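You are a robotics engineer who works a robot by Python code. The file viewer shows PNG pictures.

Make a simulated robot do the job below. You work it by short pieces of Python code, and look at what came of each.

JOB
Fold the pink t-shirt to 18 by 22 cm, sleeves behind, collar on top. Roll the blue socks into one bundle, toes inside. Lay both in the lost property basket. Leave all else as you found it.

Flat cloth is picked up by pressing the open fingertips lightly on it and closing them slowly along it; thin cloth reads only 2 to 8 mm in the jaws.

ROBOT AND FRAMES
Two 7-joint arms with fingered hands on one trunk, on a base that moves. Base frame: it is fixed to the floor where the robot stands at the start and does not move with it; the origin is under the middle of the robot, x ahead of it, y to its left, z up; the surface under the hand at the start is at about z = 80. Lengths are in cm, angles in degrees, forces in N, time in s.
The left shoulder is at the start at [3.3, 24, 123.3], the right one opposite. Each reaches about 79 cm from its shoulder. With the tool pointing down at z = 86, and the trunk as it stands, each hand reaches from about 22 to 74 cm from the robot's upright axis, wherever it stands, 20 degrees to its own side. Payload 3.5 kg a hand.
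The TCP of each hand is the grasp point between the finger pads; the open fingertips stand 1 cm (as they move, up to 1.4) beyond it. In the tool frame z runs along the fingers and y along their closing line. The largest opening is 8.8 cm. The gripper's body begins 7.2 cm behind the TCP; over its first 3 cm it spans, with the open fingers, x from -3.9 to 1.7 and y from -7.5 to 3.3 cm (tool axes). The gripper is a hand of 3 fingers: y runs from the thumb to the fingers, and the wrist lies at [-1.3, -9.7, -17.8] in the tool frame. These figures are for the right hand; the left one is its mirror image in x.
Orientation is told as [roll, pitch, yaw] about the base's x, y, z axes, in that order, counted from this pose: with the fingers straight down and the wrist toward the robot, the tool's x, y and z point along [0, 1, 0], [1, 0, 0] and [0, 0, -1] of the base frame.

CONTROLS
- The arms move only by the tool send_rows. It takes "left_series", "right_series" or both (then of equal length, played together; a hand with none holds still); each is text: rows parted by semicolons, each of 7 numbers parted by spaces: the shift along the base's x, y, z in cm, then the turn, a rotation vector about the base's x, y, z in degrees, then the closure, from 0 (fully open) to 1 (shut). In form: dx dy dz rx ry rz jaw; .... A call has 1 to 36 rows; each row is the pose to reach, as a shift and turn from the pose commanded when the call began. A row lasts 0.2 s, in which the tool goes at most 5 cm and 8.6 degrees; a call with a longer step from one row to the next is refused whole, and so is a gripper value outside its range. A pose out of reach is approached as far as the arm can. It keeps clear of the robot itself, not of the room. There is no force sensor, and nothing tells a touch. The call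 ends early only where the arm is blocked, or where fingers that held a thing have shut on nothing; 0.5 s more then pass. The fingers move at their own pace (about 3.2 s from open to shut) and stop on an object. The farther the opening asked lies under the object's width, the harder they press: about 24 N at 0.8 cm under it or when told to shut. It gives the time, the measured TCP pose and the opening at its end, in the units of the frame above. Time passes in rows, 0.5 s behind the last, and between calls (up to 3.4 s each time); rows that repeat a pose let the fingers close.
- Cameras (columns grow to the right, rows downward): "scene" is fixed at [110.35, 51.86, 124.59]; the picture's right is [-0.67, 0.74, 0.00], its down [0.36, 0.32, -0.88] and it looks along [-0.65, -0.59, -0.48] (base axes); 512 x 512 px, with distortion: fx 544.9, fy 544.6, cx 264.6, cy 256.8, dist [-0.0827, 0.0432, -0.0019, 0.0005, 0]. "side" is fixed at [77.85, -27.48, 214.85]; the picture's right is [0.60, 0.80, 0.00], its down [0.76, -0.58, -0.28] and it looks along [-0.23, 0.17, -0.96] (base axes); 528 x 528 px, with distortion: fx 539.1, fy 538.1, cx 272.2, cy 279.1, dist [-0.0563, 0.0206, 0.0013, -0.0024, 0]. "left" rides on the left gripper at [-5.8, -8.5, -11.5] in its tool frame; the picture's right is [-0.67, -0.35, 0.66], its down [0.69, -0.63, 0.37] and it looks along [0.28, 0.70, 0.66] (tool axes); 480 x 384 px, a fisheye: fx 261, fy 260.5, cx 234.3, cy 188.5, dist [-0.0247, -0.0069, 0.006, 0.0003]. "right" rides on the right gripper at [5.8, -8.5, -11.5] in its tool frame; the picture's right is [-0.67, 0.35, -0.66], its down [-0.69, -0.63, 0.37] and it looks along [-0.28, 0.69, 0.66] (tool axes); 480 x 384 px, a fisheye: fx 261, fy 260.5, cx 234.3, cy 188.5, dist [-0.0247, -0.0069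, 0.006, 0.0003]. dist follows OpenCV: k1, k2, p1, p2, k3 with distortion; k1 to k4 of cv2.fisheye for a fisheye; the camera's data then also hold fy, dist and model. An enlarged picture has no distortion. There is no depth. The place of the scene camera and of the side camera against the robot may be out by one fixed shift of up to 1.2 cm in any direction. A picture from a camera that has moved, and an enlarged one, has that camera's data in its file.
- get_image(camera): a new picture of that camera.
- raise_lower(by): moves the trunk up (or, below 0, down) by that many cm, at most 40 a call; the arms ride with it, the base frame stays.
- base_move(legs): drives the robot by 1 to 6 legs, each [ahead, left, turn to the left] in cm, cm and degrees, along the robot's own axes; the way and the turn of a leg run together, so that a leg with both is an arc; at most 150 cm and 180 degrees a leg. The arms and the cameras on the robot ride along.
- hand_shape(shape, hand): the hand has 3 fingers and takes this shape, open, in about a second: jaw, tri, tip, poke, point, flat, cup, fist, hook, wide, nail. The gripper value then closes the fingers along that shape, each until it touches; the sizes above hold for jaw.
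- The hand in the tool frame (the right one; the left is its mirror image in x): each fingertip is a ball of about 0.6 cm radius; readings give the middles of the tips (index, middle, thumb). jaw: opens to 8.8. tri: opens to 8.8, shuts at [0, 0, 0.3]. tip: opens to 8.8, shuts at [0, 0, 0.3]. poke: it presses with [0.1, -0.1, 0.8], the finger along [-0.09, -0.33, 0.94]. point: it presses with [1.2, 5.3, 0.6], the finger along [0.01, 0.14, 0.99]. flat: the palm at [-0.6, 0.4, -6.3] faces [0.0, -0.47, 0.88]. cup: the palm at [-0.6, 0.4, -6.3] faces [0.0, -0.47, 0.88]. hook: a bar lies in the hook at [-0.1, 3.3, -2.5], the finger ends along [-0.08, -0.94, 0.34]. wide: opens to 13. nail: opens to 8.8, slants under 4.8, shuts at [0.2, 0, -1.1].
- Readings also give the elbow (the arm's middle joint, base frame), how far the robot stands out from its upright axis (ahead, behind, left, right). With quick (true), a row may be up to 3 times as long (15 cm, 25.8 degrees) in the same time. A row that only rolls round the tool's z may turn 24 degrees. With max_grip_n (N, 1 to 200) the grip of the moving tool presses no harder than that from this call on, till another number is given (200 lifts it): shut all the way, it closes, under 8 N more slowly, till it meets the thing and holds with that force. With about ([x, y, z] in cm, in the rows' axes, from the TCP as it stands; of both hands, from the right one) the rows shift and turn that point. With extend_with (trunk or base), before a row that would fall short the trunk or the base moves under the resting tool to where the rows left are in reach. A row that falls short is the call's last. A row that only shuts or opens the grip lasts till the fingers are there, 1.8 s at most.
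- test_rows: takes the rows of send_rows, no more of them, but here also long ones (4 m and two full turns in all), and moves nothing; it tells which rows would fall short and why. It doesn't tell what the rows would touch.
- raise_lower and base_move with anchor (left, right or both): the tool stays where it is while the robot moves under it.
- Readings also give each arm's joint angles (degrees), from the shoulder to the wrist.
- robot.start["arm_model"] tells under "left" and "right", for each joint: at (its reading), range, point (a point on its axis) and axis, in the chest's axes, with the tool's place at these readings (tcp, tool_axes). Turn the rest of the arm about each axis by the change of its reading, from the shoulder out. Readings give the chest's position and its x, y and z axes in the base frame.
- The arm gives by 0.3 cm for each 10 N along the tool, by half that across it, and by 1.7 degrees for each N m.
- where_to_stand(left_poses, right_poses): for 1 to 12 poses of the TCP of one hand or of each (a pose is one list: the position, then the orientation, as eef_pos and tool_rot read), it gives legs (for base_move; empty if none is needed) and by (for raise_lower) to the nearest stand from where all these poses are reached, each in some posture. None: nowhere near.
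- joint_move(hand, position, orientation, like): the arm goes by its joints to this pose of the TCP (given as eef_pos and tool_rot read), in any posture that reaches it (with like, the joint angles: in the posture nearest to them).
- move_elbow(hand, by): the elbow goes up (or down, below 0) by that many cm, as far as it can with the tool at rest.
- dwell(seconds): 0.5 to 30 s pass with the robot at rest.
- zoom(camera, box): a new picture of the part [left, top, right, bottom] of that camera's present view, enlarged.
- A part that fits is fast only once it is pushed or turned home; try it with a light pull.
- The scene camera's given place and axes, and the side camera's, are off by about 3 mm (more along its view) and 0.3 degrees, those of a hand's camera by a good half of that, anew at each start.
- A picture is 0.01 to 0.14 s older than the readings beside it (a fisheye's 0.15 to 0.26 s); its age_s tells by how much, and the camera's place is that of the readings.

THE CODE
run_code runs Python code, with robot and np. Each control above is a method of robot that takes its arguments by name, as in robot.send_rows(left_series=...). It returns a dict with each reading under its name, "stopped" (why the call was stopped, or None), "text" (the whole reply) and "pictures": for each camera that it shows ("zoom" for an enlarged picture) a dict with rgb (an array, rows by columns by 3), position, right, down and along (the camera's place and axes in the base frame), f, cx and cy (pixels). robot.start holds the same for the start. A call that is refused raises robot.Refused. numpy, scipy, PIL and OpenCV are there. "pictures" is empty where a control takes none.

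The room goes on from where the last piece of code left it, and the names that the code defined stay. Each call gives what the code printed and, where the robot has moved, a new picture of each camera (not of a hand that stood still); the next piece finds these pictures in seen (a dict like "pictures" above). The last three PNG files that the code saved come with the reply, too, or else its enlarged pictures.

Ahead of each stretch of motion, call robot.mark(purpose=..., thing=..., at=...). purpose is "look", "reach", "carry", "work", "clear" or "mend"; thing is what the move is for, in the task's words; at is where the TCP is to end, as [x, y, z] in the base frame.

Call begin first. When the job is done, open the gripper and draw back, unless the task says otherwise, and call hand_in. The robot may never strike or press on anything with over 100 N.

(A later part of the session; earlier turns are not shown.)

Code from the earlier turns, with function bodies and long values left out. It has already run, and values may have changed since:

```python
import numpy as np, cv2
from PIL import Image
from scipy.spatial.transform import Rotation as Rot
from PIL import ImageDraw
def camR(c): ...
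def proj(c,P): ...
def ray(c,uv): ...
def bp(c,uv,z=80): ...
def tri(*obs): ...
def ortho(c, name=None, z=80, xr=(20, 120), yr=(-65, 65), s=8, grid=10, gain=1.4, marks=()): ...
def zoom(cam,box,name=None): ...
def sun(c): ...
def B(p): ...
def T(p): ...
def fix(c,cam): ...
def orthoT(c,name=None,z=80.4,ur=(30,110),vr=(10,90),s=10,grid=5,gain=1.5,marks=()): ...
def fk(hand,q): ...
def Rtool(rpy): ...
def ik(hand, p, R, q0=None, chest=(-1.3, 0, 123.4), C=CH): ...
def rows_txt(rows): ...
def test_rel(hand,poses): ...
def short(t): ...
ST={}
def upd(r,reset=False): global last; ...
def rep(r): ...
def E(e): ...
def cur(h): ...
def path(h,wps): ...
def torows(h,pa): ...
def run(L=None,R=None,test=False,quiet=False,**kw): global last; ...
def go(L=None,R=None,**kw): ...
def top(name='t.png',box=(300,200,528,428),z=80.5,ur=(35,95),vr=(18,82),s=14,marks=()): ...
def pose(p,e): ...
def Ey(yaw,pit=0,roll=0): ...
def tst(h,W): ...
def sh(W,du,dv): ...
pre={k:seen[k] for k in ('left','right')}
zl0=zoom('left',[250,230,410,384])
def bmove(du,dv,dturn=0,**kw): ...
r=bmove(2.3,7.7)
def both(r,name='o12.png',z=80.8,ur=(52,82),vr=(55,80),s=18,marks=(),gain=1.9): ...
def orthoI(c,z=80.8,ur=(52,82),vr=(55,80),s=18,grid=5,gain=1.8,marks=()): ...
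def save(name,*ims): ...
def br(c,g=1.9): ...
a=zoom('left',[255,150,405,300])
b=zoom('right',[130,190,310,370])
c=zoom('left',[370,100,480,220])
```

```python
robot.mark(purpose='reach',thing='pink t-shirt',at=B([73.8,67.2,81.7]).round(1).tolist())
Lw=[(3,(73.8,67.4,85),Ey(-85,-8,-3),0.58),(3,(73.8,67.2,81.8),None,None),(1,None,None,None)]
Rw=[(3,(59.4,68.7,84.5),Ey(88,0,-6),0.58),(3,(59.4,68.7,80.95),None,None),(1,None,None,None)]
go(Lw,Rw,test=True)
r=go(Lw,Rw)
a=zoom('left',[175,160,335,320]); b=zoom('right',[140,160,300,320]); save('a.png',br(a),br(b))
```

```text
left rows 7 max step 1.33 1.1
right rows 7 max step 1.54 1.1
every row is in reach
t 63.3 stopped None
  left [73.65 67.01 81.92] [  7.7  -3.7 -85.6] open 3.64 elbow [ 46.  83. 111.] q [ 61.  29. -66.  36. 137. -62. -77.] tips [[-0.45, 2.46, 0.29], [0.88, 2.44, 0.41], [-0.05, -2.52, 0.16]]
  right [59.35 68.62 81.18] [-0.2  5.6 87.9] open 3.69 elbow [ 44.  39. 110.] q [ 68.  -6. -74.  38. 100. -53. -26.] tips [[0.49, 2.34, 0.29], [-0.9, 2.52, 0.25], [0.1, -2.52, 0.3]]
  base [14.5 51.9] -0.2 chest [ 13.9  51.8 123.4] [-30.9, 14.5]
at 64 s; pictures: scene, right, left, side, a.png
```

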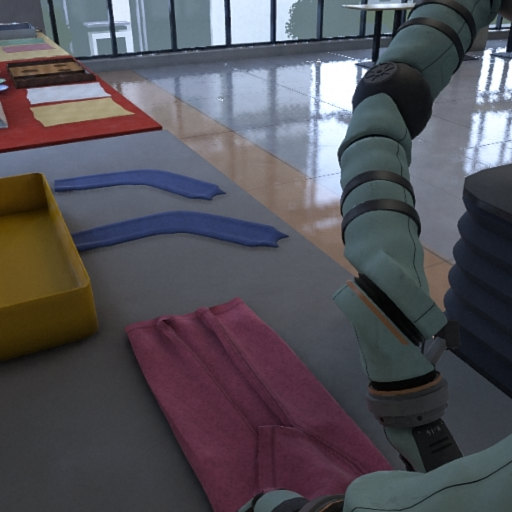

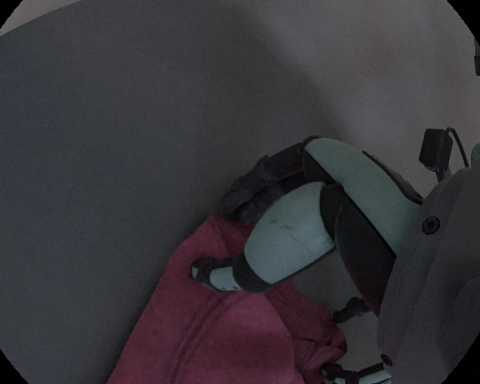

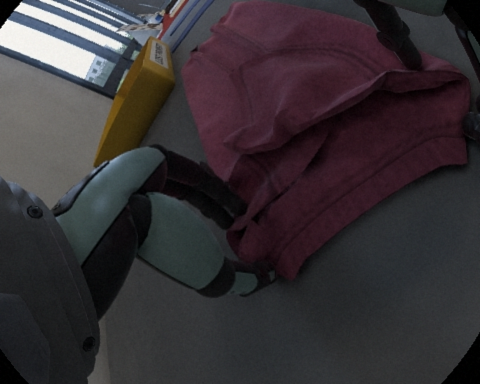

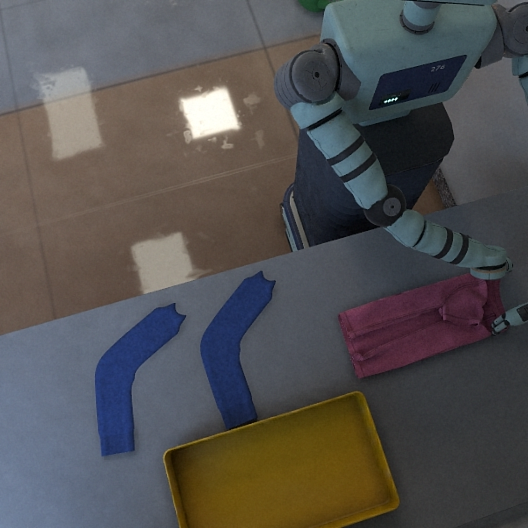

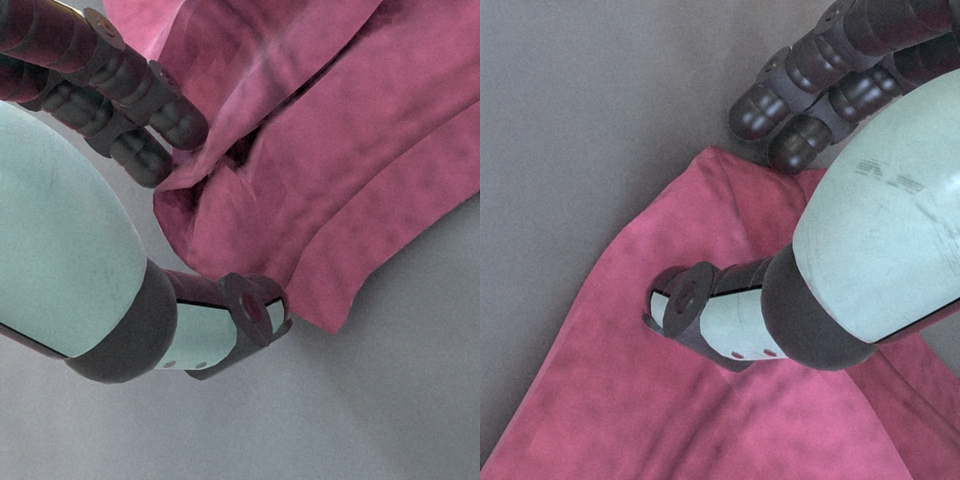

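```python
robot.mark(purpose='work',thing='pink t-shirt',at=B([73.6,63,90]).round(1).tolist())
r=go([(9,(73.5,67.0,81.7),None,1.0),(2,None,None,None),(3,(73.6,66.3,85),None,None)],[(1,(59.4,68.6,80.85),None,0.62),(8,(59.4,67.4,80.8),None,1.0),(2,None,None,None),(3,(59.4,66.9,84.5),None,None)])
a=zoom('left',[175,130,375,330]); b=zoom('right',[120,150,320,350]); save('a.png',br(a),br(b))
```

```text
t 67.1 stopped None
  left [73.5  66.05 85.1 ] [  7.7  -3.6 -85.6] open 0.34 elbow [ 46.  85. 112.] q [ 62.  34. -67.  48. 133. -60. -69.] tips [[-0.54, 0.94, 0.46], [0.93, 0.41, 0.18], [-0.35, -0.29, 0.04]]
  right [59.31 66.69 84.53] [-0.3  5.9 87.9] open 0.57 elbow [ 47.  35. 113.] q [ 74.   4. -84.  55. 104. -51. -16.] tips [[0.29, 0.94, 0.3], [-0.85, 0.78, 0.32], [0.1, -0.3, -0.06]]
  base [14.5 51.9] -0.2 chest [ 14.   51.8 123.4] [-30.9, 14.5]
at 67 s; pictures: scene, right, left, side, a.png
```

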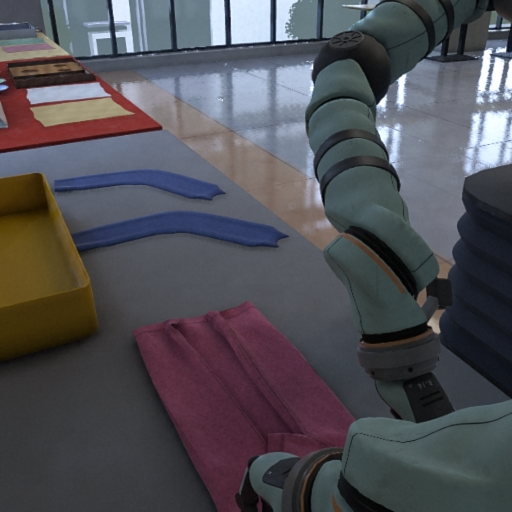

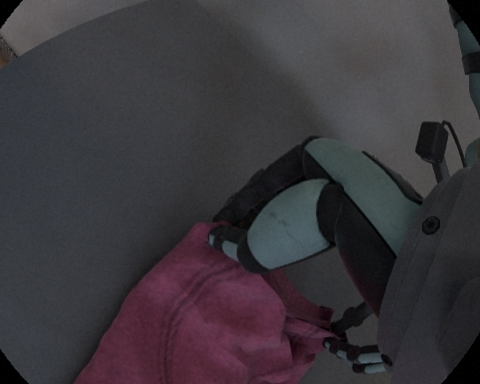

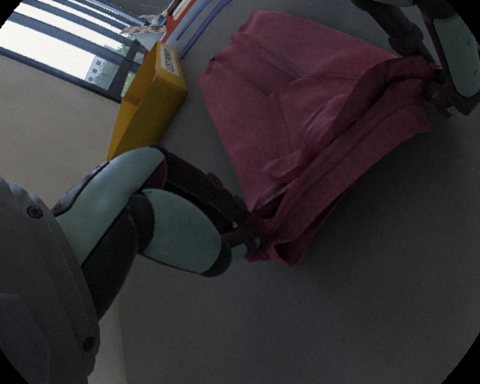

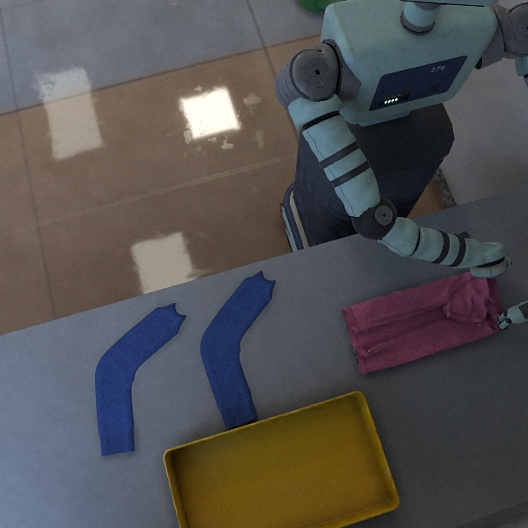

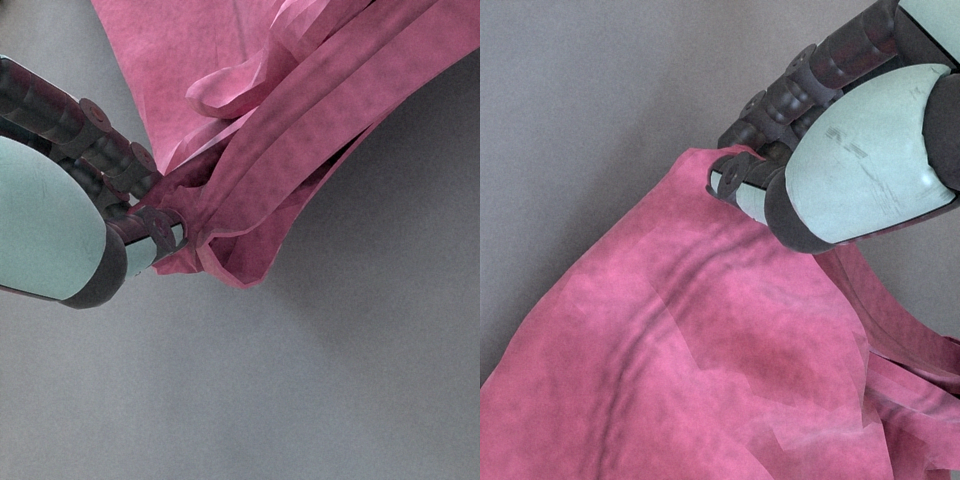

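```python
robot.mark(purpose='work',thing='pink t-shirt',at=B([74,57,96]).round(1).tolist())
Lw=[(4,(73.8,63.5,90.5),Ey(-85,-8,0),None),(5,(74.0,57,96),Ey(-85,-10,4),None)]
Rw=[(4,(59.3,64,90.3),Ey(88,0,0),None),(5,(59.2,57.3,96),Ey(88,0,4),None)]
r=go(Lw,Rw)
tp=top(z=81)
```

```text
t 70.3 stopped None
  left [73.93 56.7  96.16] [ 10.2   3.1 -84.4] open 0.16 elbow [ 49.  83. 121.] q [ 80.  35. -80.  63. 123. -55. -39.] tips [[-0.54, 0.94, 0.46], [0.97, 0.05, 0.11], [-0.35, -0.29, 0.04]]
  right [59.07 57.16 96.04] [-0.  -4.3 88.2] open 0.52 elbow [ 48.  20. 118.] q [ 76.  34. -77.  91. 107. -49. -12.] tips [[0.38, 0.91, 0.23], [-0.99, 0.76, 0.25], [0.2, -0.29, -0.01]]
  base [14.5 51.9] -0.2 chest [ 14.1  51.7 123.4] [-30.9, 14.5]
at 71 s; pictures: scene, right, left, side, t.png
```

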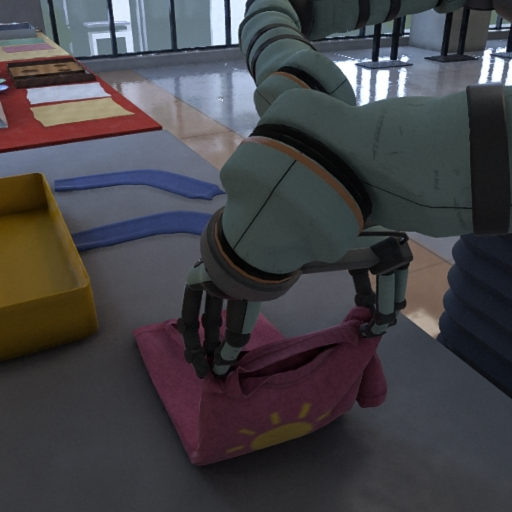

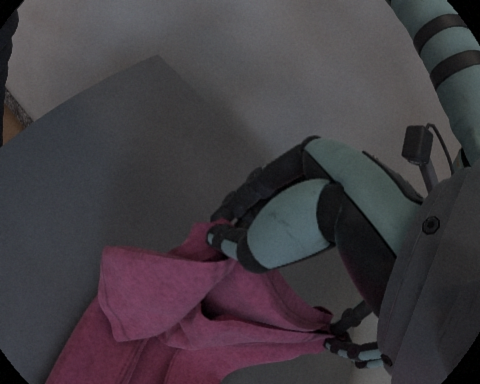

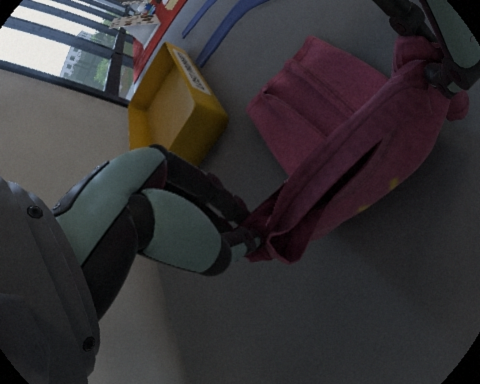

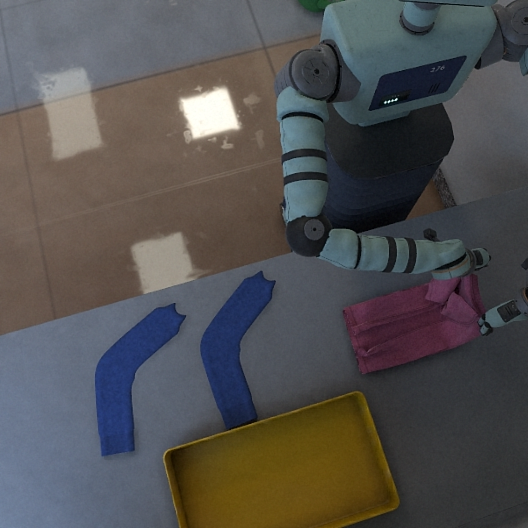

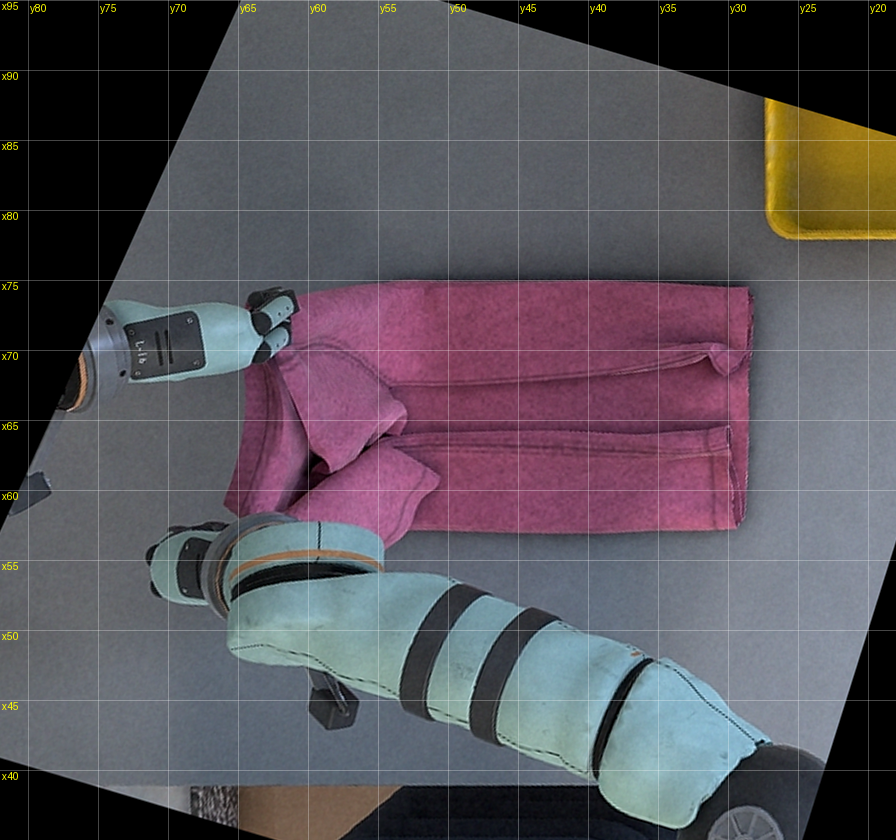

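```python
a=zoom('right',[70,190,264,384]); b=zoom('scene',[170,270,410,510]); c=zoom('side',[400,250,500,350]); d=zoom('left',[270,0,480,210]); e=zoom('right',[190,220,354,384])
save('a.png',br(a),br(e)); save('b.png',br(b),br(c)); save('c.png',br(d))
```

```text
at 71 s; pictures: a.png, b.png, c.png
```

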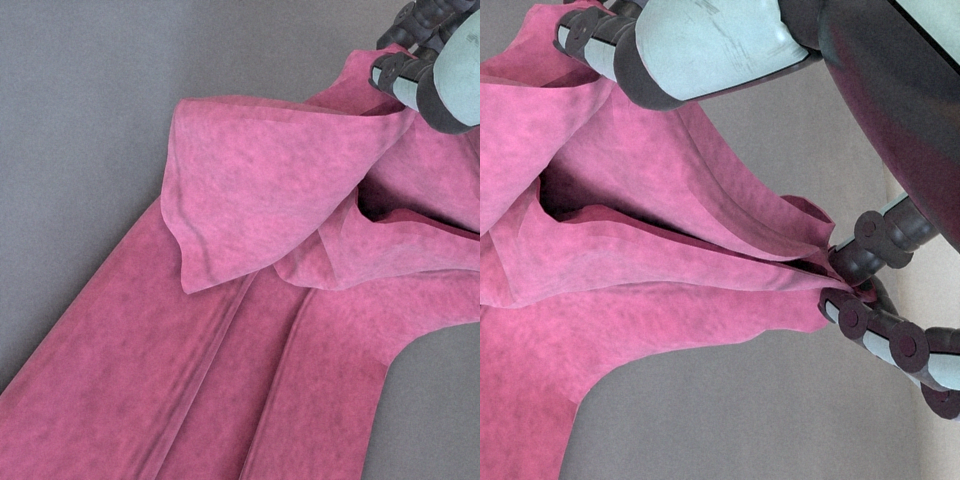

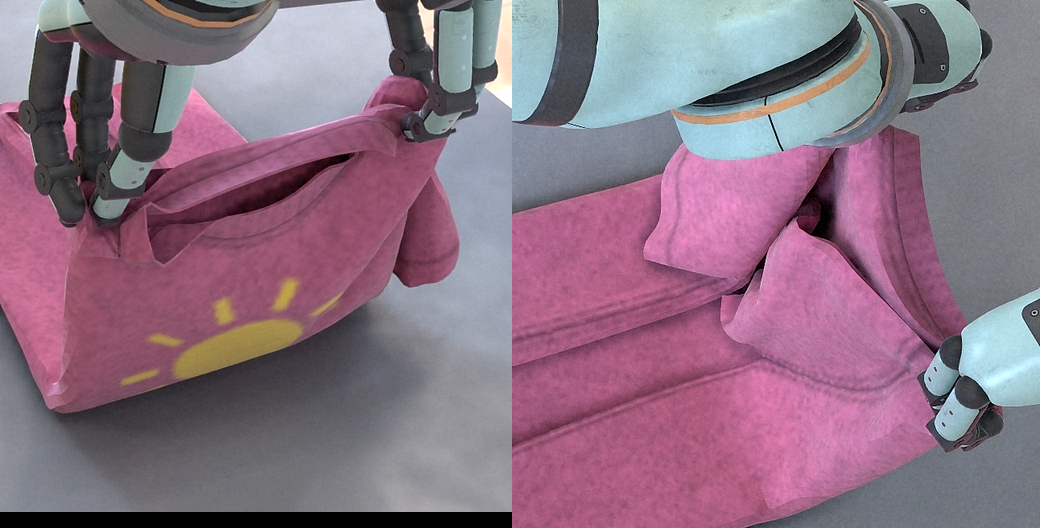

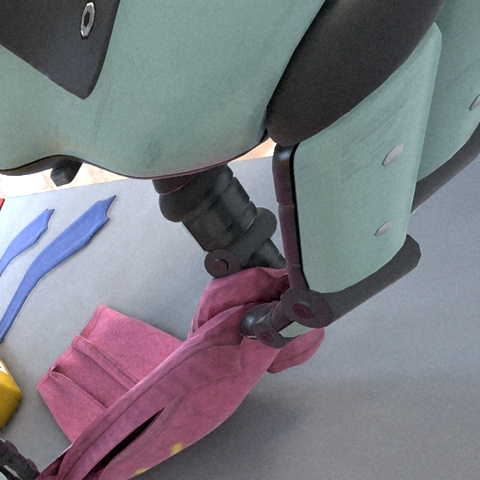

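```python
fb,fc=fix(b,'scene'),fix(c,'side')
for nm,o in [('low corner',((a,(187,293)),(fc,(134,258)))),('tip',((a,(178,101)),(fb,(408,286)))),('tip2',((a,(178,101)),(fb,(455,255)))),('tip3',((a,(178,101)),(d,(322,335)))),('tip4',((a,(178,101)),(d,(270,372)))),('bulge',((fb,(458,240)),(d,(324,338)))),('armpit',((a,(255,272)),(fc,(238,280)))),('far sleeve low',((a,(275,268)),(fc,(210,297))))]:
    P,er=tri(*o); print(nm,T(P).round(2),er)
```

```text
low corner [61.1  50.38 81.45] [0.1, 0.1]
tip [55.55 55.9  83.41] [1.17, 1.17]
tip2 [54.44 56.01 85.07] [0.04, 0.04]
tip3 [54.75 56.05 84.37] [0.3, 0.3]
tip4 [56.06 55.93 82.85] [1.66, 1.66]
bulge [56.48 57.64 88.18] [0.45, 0.45]
armpit [63.56 53.12 83.24] [1.18, 1.18]
far sleeve low [64.22 52.78 82.69] [0.1, 0.1]
at 71 s; pictures: none, as the robot has not moved
```

```python
robot.mark(purpose='mend',thing='pink t-shirt',at=B([74,69,82.3]).round(1).tolist())
Lw=[(4,(74.0,64.5,90),Ey(-85,-9,-3),None),(5,(74.0,69.2,82.6),Ey(-85,-10,-10),None)]
Rw=[(4,(59.2,64.5,90),Ey(88,0,-3),None),(5,(59.2,69.0,82.0),Ey(88,0,-6),None)]
go(Lw,Rw,test=True)
r=go(Lw,Rw)
tp=top(z=81); a=zoom('right',[70,160,294,384]); d=zoom('left',[200,20,480,300]); save('a.png',br(a),br(d))
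```

```text
left rows 9 max step 2.69 1.8
right rows 9 max step 2.59 1.8
every row is in reach
t 74.5 stopped None
  left [73.88 69.   82.73] [  9.5 -10.5 -86.9] open 0.13 elbow [ 45.  84. 110.] q [ 58.  30. -56.  33. 141. -69. -85.] tips [[-0.54, 0.94, 0.46], [0.97, 0.05, 0.11], [-0.3, -0.22, 0.08]]
  right [59.17 68.81 82.12] [-0.   5.9 88.2] open 0.49 elbow [ 45.  39. 111.] q [ 72.  -4. -81.  41. 105. -52. -24.] tips [[0.38, 0.91, 0.23], [-0.99, 0.76, 0.25], [0.2, -0.29, -0.01]]
  base [14.5 51.9] -0.2 chest [ 14.   51.8 123.4] [-30.9, 14.5]
at 75 s; pictures: scene, right, left, side, t.png, a.png
```

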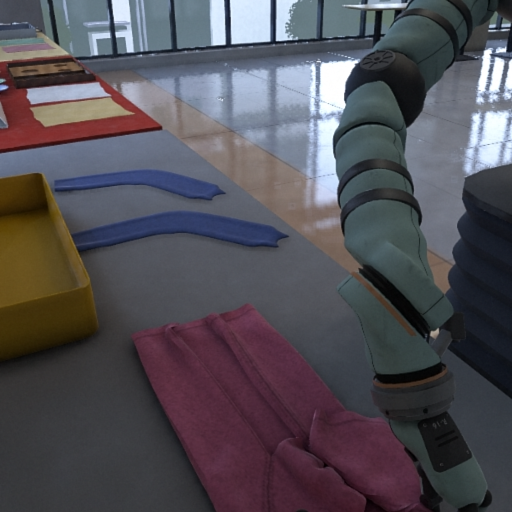

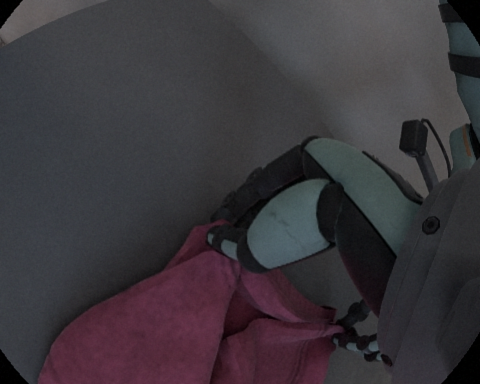

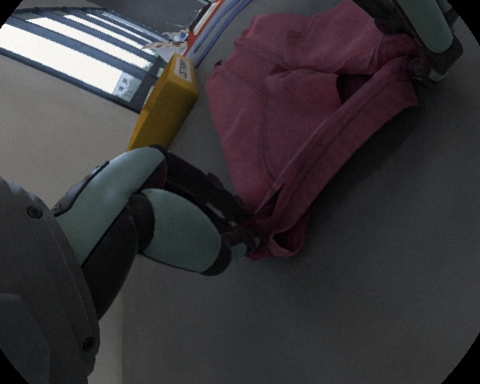

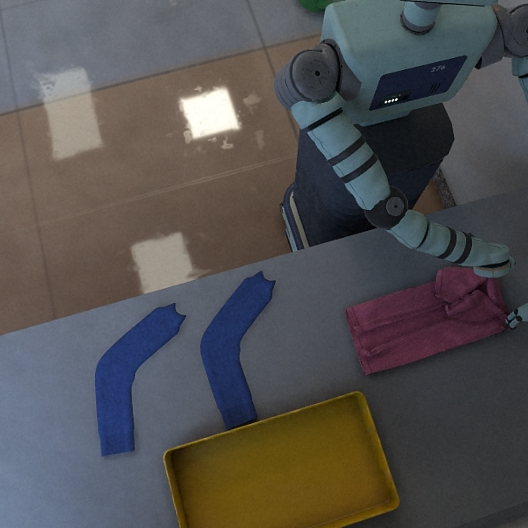

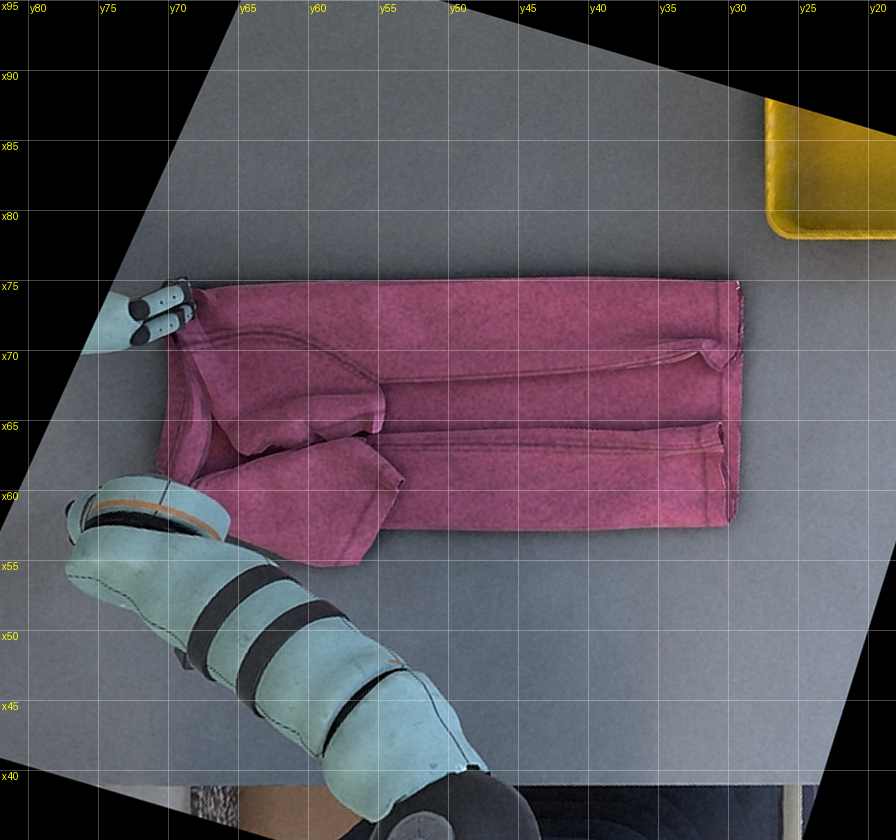

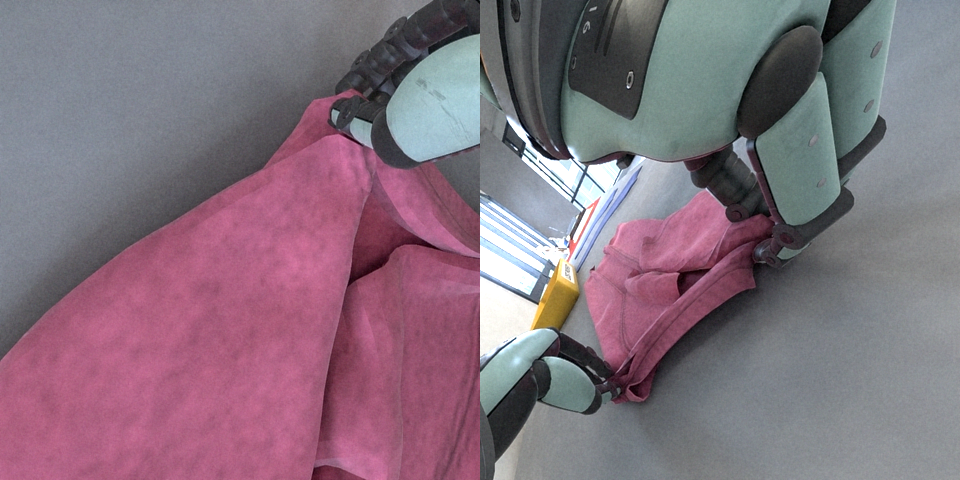

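```python
robot.mark(purpose='mend',thing='pink t-shirt',at=B([52,57,90]).round(1).tolist())
Lw=[(2,(74.0,68.8,81.4),None,None),(6,(74.0,70.0,81.3),None,0.55),(3,(73.5,70.5,86),None,None),(8,(68,70,93),Ey(-45,-5,0),0.58)]
Rw=[(2,(59.2,68.6,81.1),None,None),(6,(59.2,69.8,81.0),None,0.55),(3,(59,70,86),None,None),(8,(54,52,92),Ey(45,0,0),0.58)]
go(Lw,Rw,test=True)
r=go(Lw,Rw)
tp=top(z=81); a=zoom('right',[0,0,384,384]); d=zoom('left',[180,84,480,384]); save('a.png',br(a),br(d))
```

```text
left rows 19 max step 2.02 5.2
right rows 19 max step 3.92 5.4
every row is in reach
t 79.9 stopped None
  left [67.86 69.75 93.12] [  3.4  -3.5 -45.3] open 3.67 elbow [ 41.  96. 121.] q [ 68.  62. -82.  98.  78. -35.  22.] tips [[-0.49, 2.37, 0.4], [0.84, 2.46, 0.45], [-0.07, -2.51, 0.26]]
  right [53.87 51.82 92.1 ] [-0.2 -0.3 45.1] open 3.69 elbow [ 47.  17. 119.] q [ 75.  41. -90. 118.  52. -63.  83.] tips [[0.38, 2.32, 0.27], [-0.92, 2.5, 0.26], [0.01, -2.5, 0.21]]
  base [14.5 51.9] -0.2 chest [ 14.   51.8 123.4] [-30.9, 14.5]
at 80 s; pictures: scene, right, left, side, t.png, a.png
```

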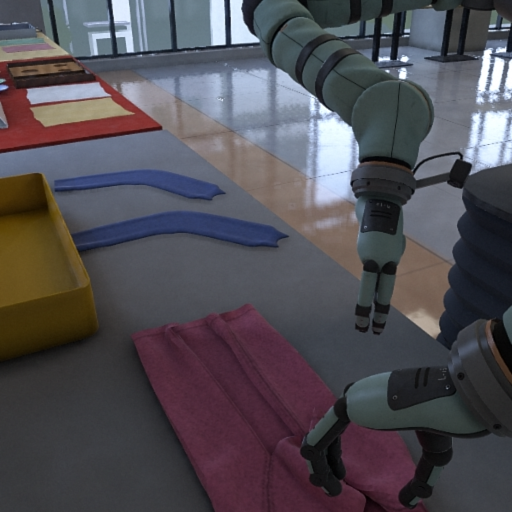

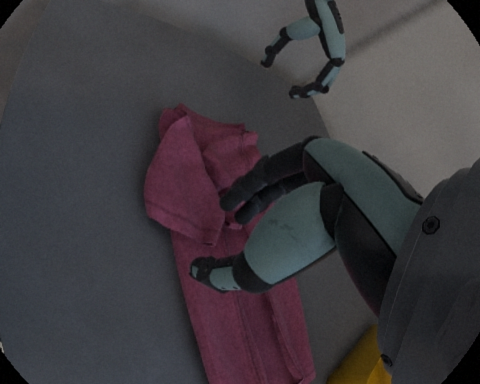

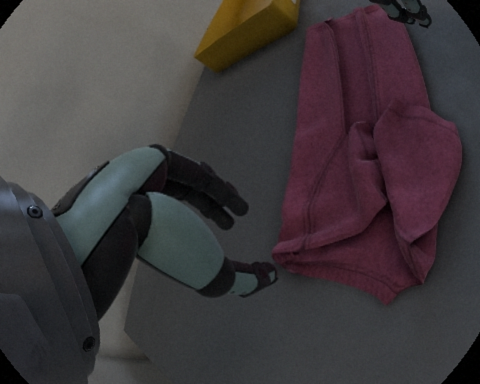

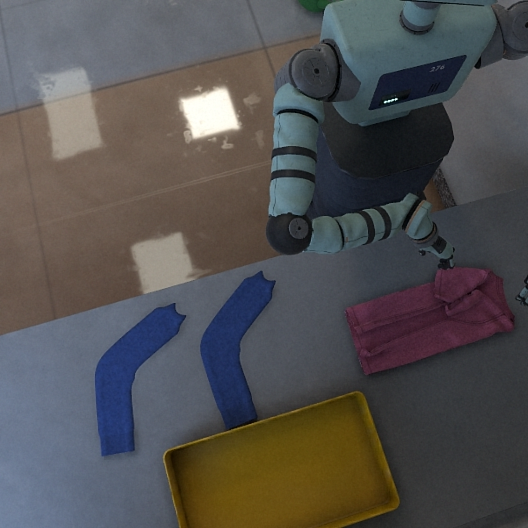

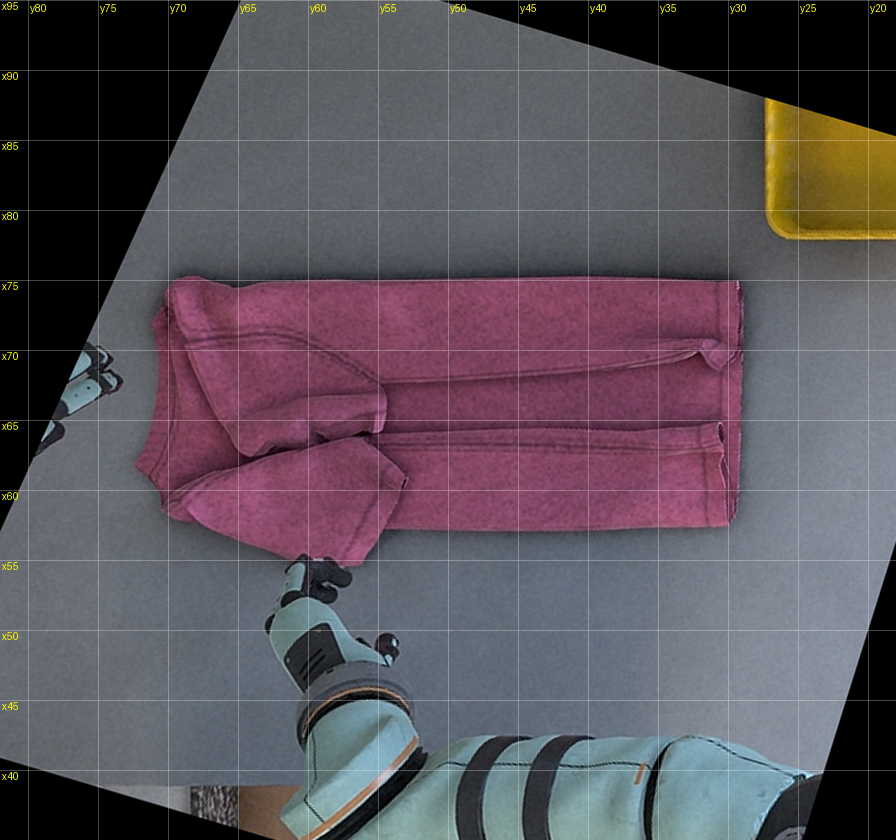

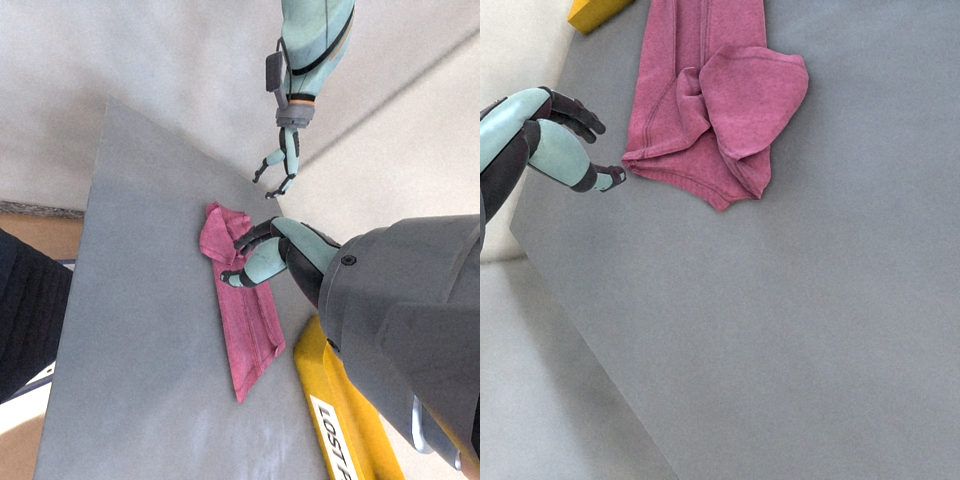

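```python
a=zoom('right',[120,90,290,260]); d=zoom('left',[330,90,480,300]); c=fix(zoom('side',[420,250,510,340]),'side'); b=fix(zoom('scene',[290,372,430,512]),'scene')
save('a.png',br(a),br(d)); save('b.png',br(c),br(b))
```

```text
at 80 s; pictures: a.png, b.png
```

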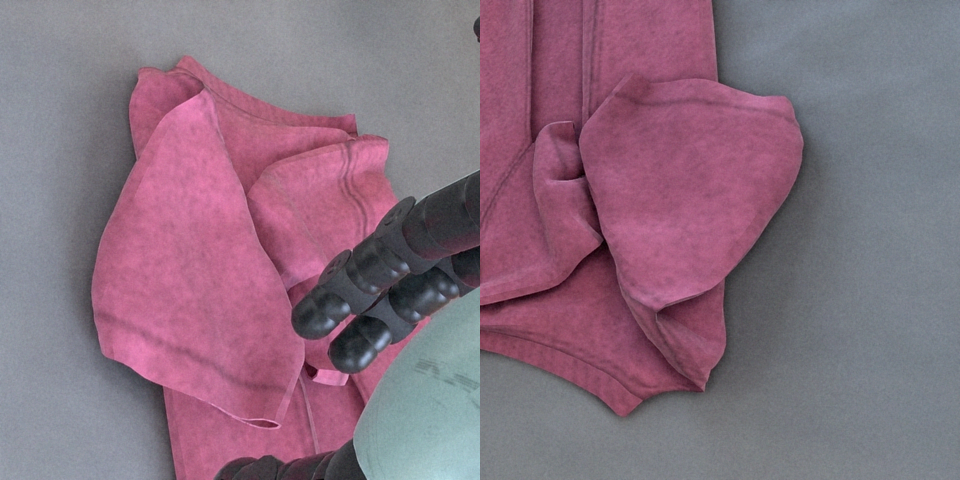

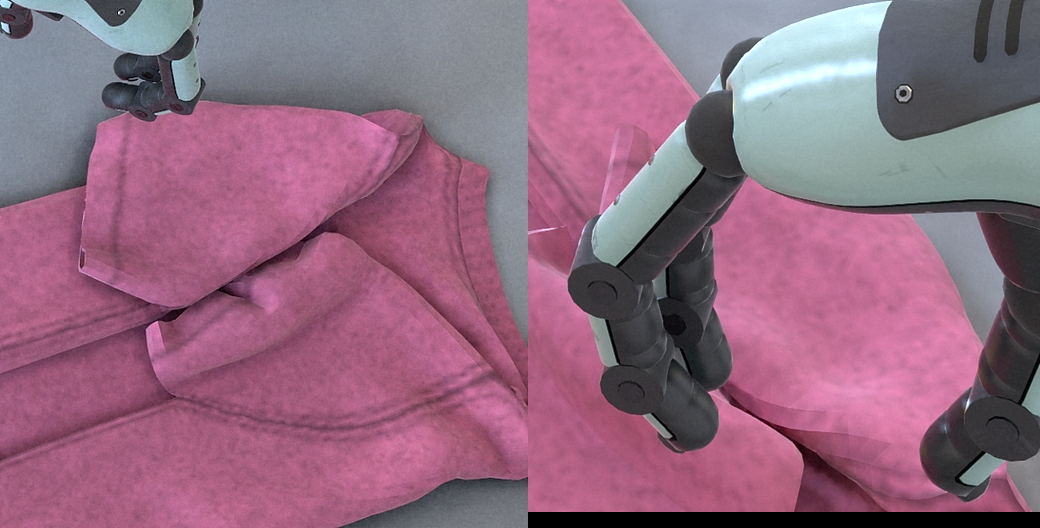

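```python
for nm,o in [('tip',((a,(102,355)),(d,(308,97)),(c,(98,125)))),('low corner',((a,(280,425)),(d,(150,74)),(c,(80,268)))),('shoulder',((a,(205,88)),(d,(177,310)),(c,(402,137)))),('armpit',((a,(303,350)),(d,(100,135)),(c,(178,306)))),('mid edge',((a,(97,255)),(d,(315,190))))]:
    P,er=tri(*o); print(nm,T(P).round(2),er)
```

```text
tip [54.98 56.31 80.74] [0.28, 0.48, 0.22]
low corner [61.32 52.69 82.06] [0.02, 0.28, 0.3]
shoulder [59.9  67.92 83.65] [0.16, 0.27, 0.15]
armpit [64.09 56.19 81.67] [0.2, 0.3, 0.24]
mid edge [55.53 60.88 79.82] [0.08, 0.08]
at 80 s; pictures: none, as the robot has not moved
```

```python
robot.mark(purpose='mend',thing='pink t-shirt',at=B([55.4,58.3,81]).round(1).tolist())
r=bmove(0,-14.5)
Lw=[(8,(55.4,58.3,84.5),(0,0,8),0.76)]
Rw=[(8,(57,30,90),(0,0,75),0.58)]
go(Lw,Rw,test=True)
r=go(Lw,Rw)
a=zoom('left',[170,130,370,330]); tp=fix(zoom('side',[300,200,528,428]),'side')
save('a.png',br(a),orthoI(r['pictures']['left'],z=80.6,ur=(48,74),vr=(46,72),marks=[(53.9,58.1),(56.9,58.5)]))
```

```text
t 81.8 stopped None
  left [68.   55.1  93.17] [  3.5  -3.4 -45.5] open 3.67 elbow [ 41.  82. 121.] q [ 68.  62. -82.  98.  78. -35.  22.] tips [[-0.49, 2.37, 0.4], [0.84, 2.46, 0.45], [-0.07, -2.51, 0.26]]
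  right [53.95 37.23 92.05] [ 0.1 -0.1 45. ] open 3.72 elbow [ 47.   2. 119.] q [ 75.  41. -90. 118.  53. -62.  82.] tips [[0.38, 2.32, 0.27], [-0.92, 2.5, 0.26], [0.01, -2.5, 0.21]]
  base [15.  37.6] -0.2 chest [ 14.1  37.2 123.4] [-30.9, 14.5]
left rows 8 max step 1.95 6.7
right rows 8 max step 1.01 3.8
every row is in reach
t 83.9 stopped None
  left [55.38 58.46 84.47] [-0.1 -0.4  8.1] open 2.21 elbow [ 34.  84. 110.] q [ 39.  58. -69. 121.  40. -88. 116.] tips [[-0.51, 1.67, 0.36], [0.84, 1.71, 0.3], [0.03, -1.69, 0.23]]
  right [57.06 30.15 90.03] [ 0.1 -0.1 74.7] open 3.72 elbow [ 47.   1. 127.] q [  91.   49. -115.  106.   91.  -14.    1.] tips [[0.38, 2.32, 0.27], [-0.92, 2.5, 0.26], [0.01, -2.5, 0.21]]
  base [15.  37.6] -0.1 chest [ 14.   37.4 123.3] [-30.9, 14.5]
Traceback (most recent call last):
  File "code52", line 9, in <module>
    save('a.png',br(a),orthoI(r['pictures']['left'],z=80.6,ur=(48,74),vr=(46,72),marks=[(53.9,58.1),(56.9,58.5)]))
                              ~~~~~~~~~~~~~^^^^^^^^
KeyError: 'left'
at 84 s; pictures: scene, right, left, side, 217_zoom.png, 218_zoom.png
```

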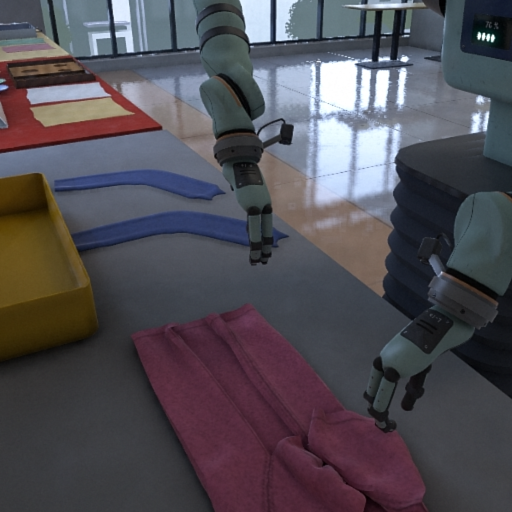

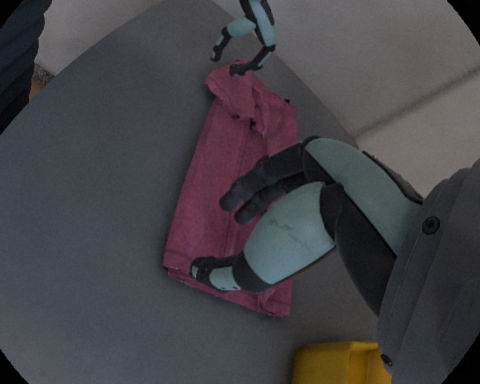

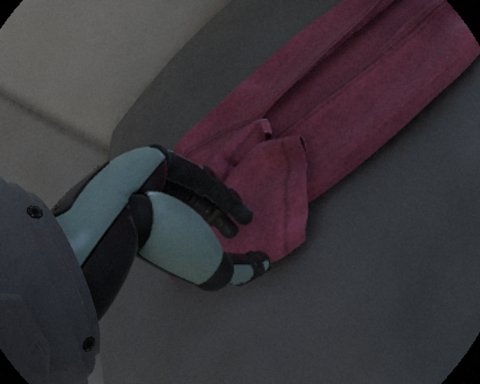

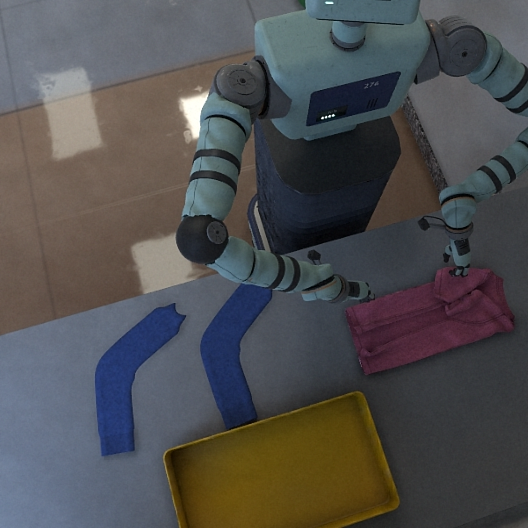

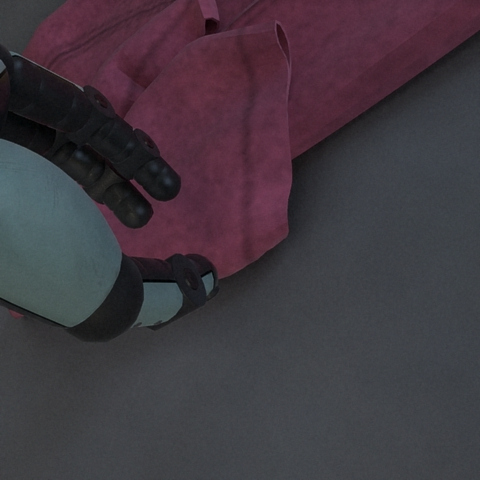

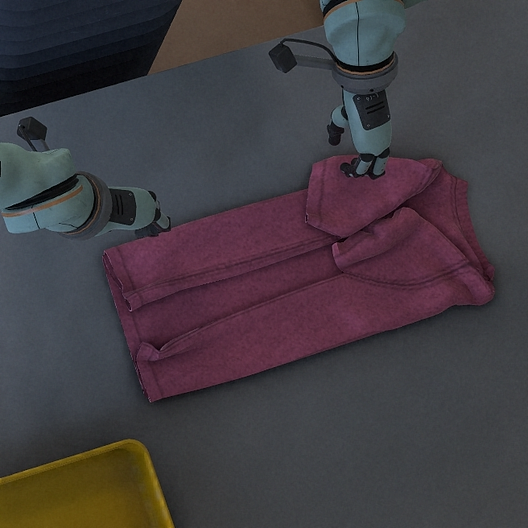

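```python
def img(cam):
    return fix(robot.get_image(camera=cam)['pictures'][cam],cam)
save('a.png',orthoI(a,z=80.5,ur=(50,68),vr=(48,68),s=26,marks=[(53.75,58.2),(57.1,58.2),(56.9,59.5)]),orthoI(tp,z=80.5,ur=(50,68),vr=(48,68),s=26))
```

```text
at 84 s; pictures: a.png
```

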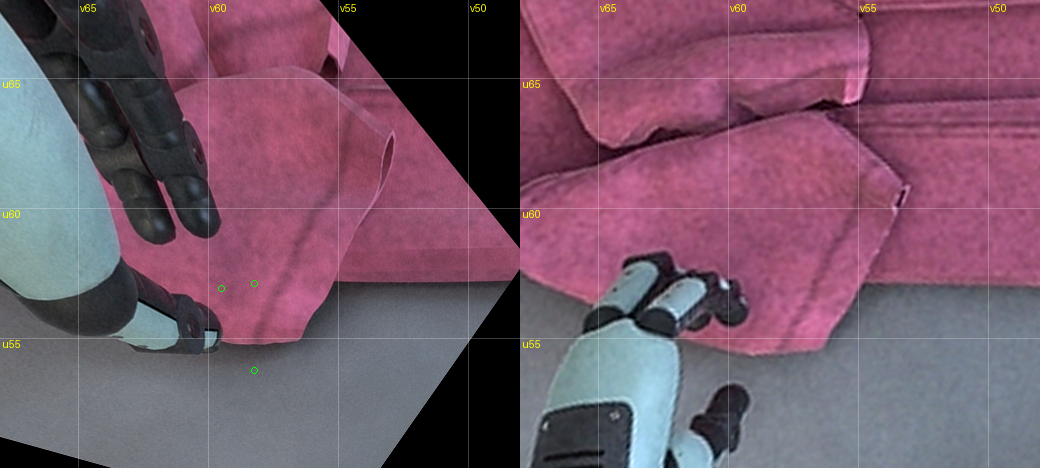

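```python
robot.mark(purpose='mend',thing='pink t-shirt',at=B([56,58.5,84]).round(1).tolist())
r=go([(3,(55.4,58.3,80.85),None,None),(6,(55.1,58.3,80.7),None,1.0),(2,None,None,None),(3,(56.3,58.7,84.5),None,None)])
a=zoom('left',[170,130,370,330]); tp=fix(zoom('side',[400,230,528,358]),'side'); save('a.png',br(a),br(tp))
```

```text
t: 88.0
left_eef_pos: [73.36, 35.35, 84.46]
left_tool_rot: [0.1, -0.1, -12.6]
left_opening: 0.0
left_shape: jaw
left_fingertips: [[-0.58, 0.07, 0.28], [1.01, 0.25, 0.33], [0.26, 0.18, 0.08]]
left_joint angles: [39.5, 58.6, -69.0, 119.7, 40.5, -86.1, 113.8]
left_elbow: [61.9, 66.2, 110.7]
right_eef_pos: [64.01, 8.17, 90.02]
right_tool_rot: [0.1, 0.0, 54.1]
right_opening: 3.72
right_shape: jaw
right_fingertips: [[0.38, 2.32, 0.27], [-0.92, 2.5, 0.26], [0.01, -2.5, 0.21]]
right_joint angles: [91.1, 49.2, -114.7, 105.6, 90.9, -13.9, 1.4]
right_elbow: [44.0, -15.9, 126.9]
left joints allow a turn about the tool's z of: [60.0, -80.0]
trunk travel left (down, up): [-30.9, 14.5]
robot x, y, heading: [27.32, 29.92, -20.7]
stands out: [46.0, 26.0, 53.0, 44.0]
chest position: [26.32, 30.12, 123.37]
chest axes: [[0.9335, -0.3536, -0.0603], [0.3542, 0.9352, -0.0004], [0.0565, -0.021, 0.9982]]
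stopped
t 88.0 stopped stopped in row 14 (left hand): the held thing left the tool; the commanded pose is now the measured one
  left [56.23 58.9  84.46] [ 0.1 -0.1  8. ] open 0.0 elbow [ 35.  84. 111.] q [ 40.  59. -69. 120.  40. -86. 114.] tips [[-0.58, 0.07, 0.28], [1.01, 0.25, 0.33], [0.26, 0.18, 0.08]]
  right [57.04 30.17 90.02] [ 0.1  0.  74.7] open 3.72 elbow [ 47.   1. 127.] q [  91.   49. -115.  106.   91.  -14.    1.] tips [[0.38, 2.32, 0.27], [-0.92, 2.5, 0.26], [0.01, -2.5, 0.21]]
  base [15.  37.6] -0.1 chest [ 14.   37.5 123.4] [-30.9, 14.5]
at 88 s; pictures: scene, left, side, a.png
```

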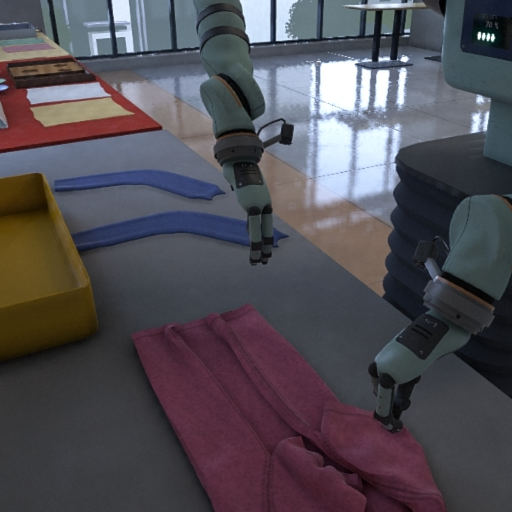

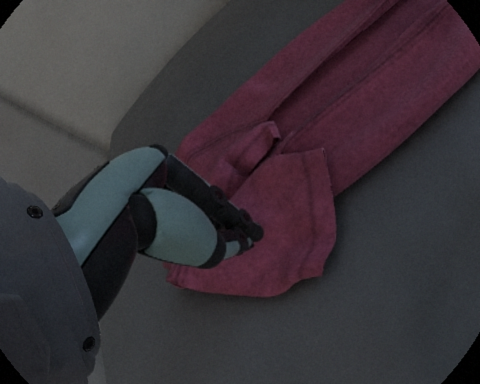

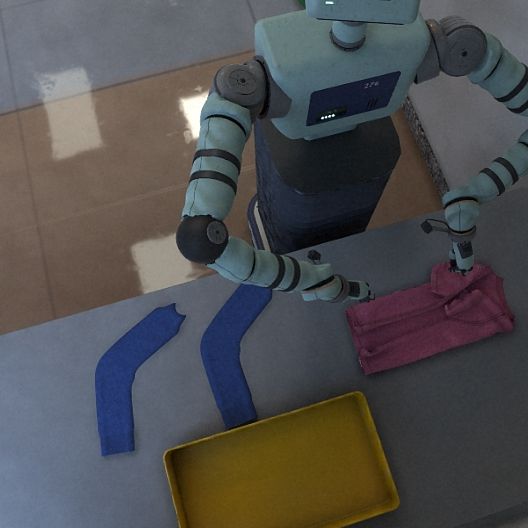

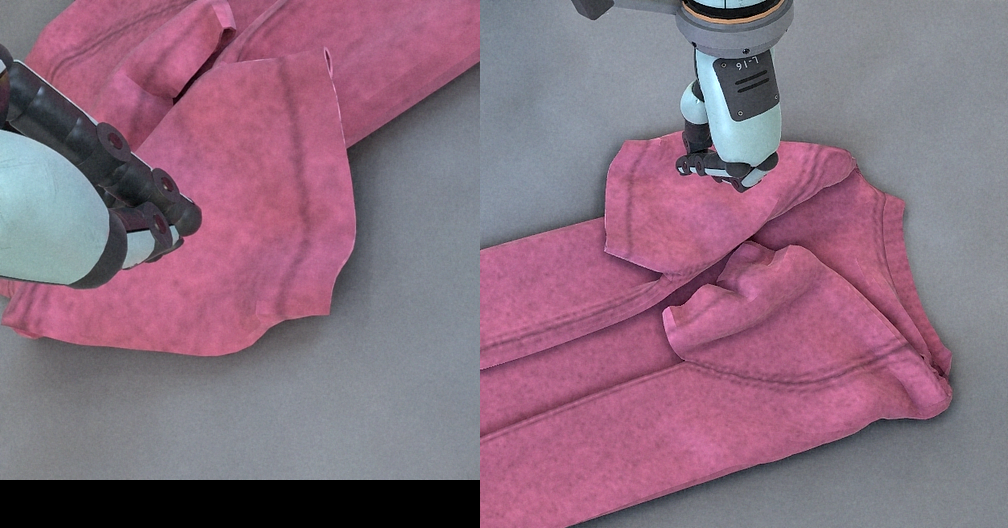

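```python
tp2=fix(zoom('side',[300,200,528,428]),'side')
save('a.png',orthoI(a,z=80.5,ur=(48,68),vr=(48,68),s=26),orthoI(tp2,z=80.5,ur=(48,68),vr=(48,68),s=26))
orthoT(tp2,'t.png',z=81,ur=(45,82),vr=(22,78),s=14)
```

```text
at 88 s; pictures: a.png, t.png
```

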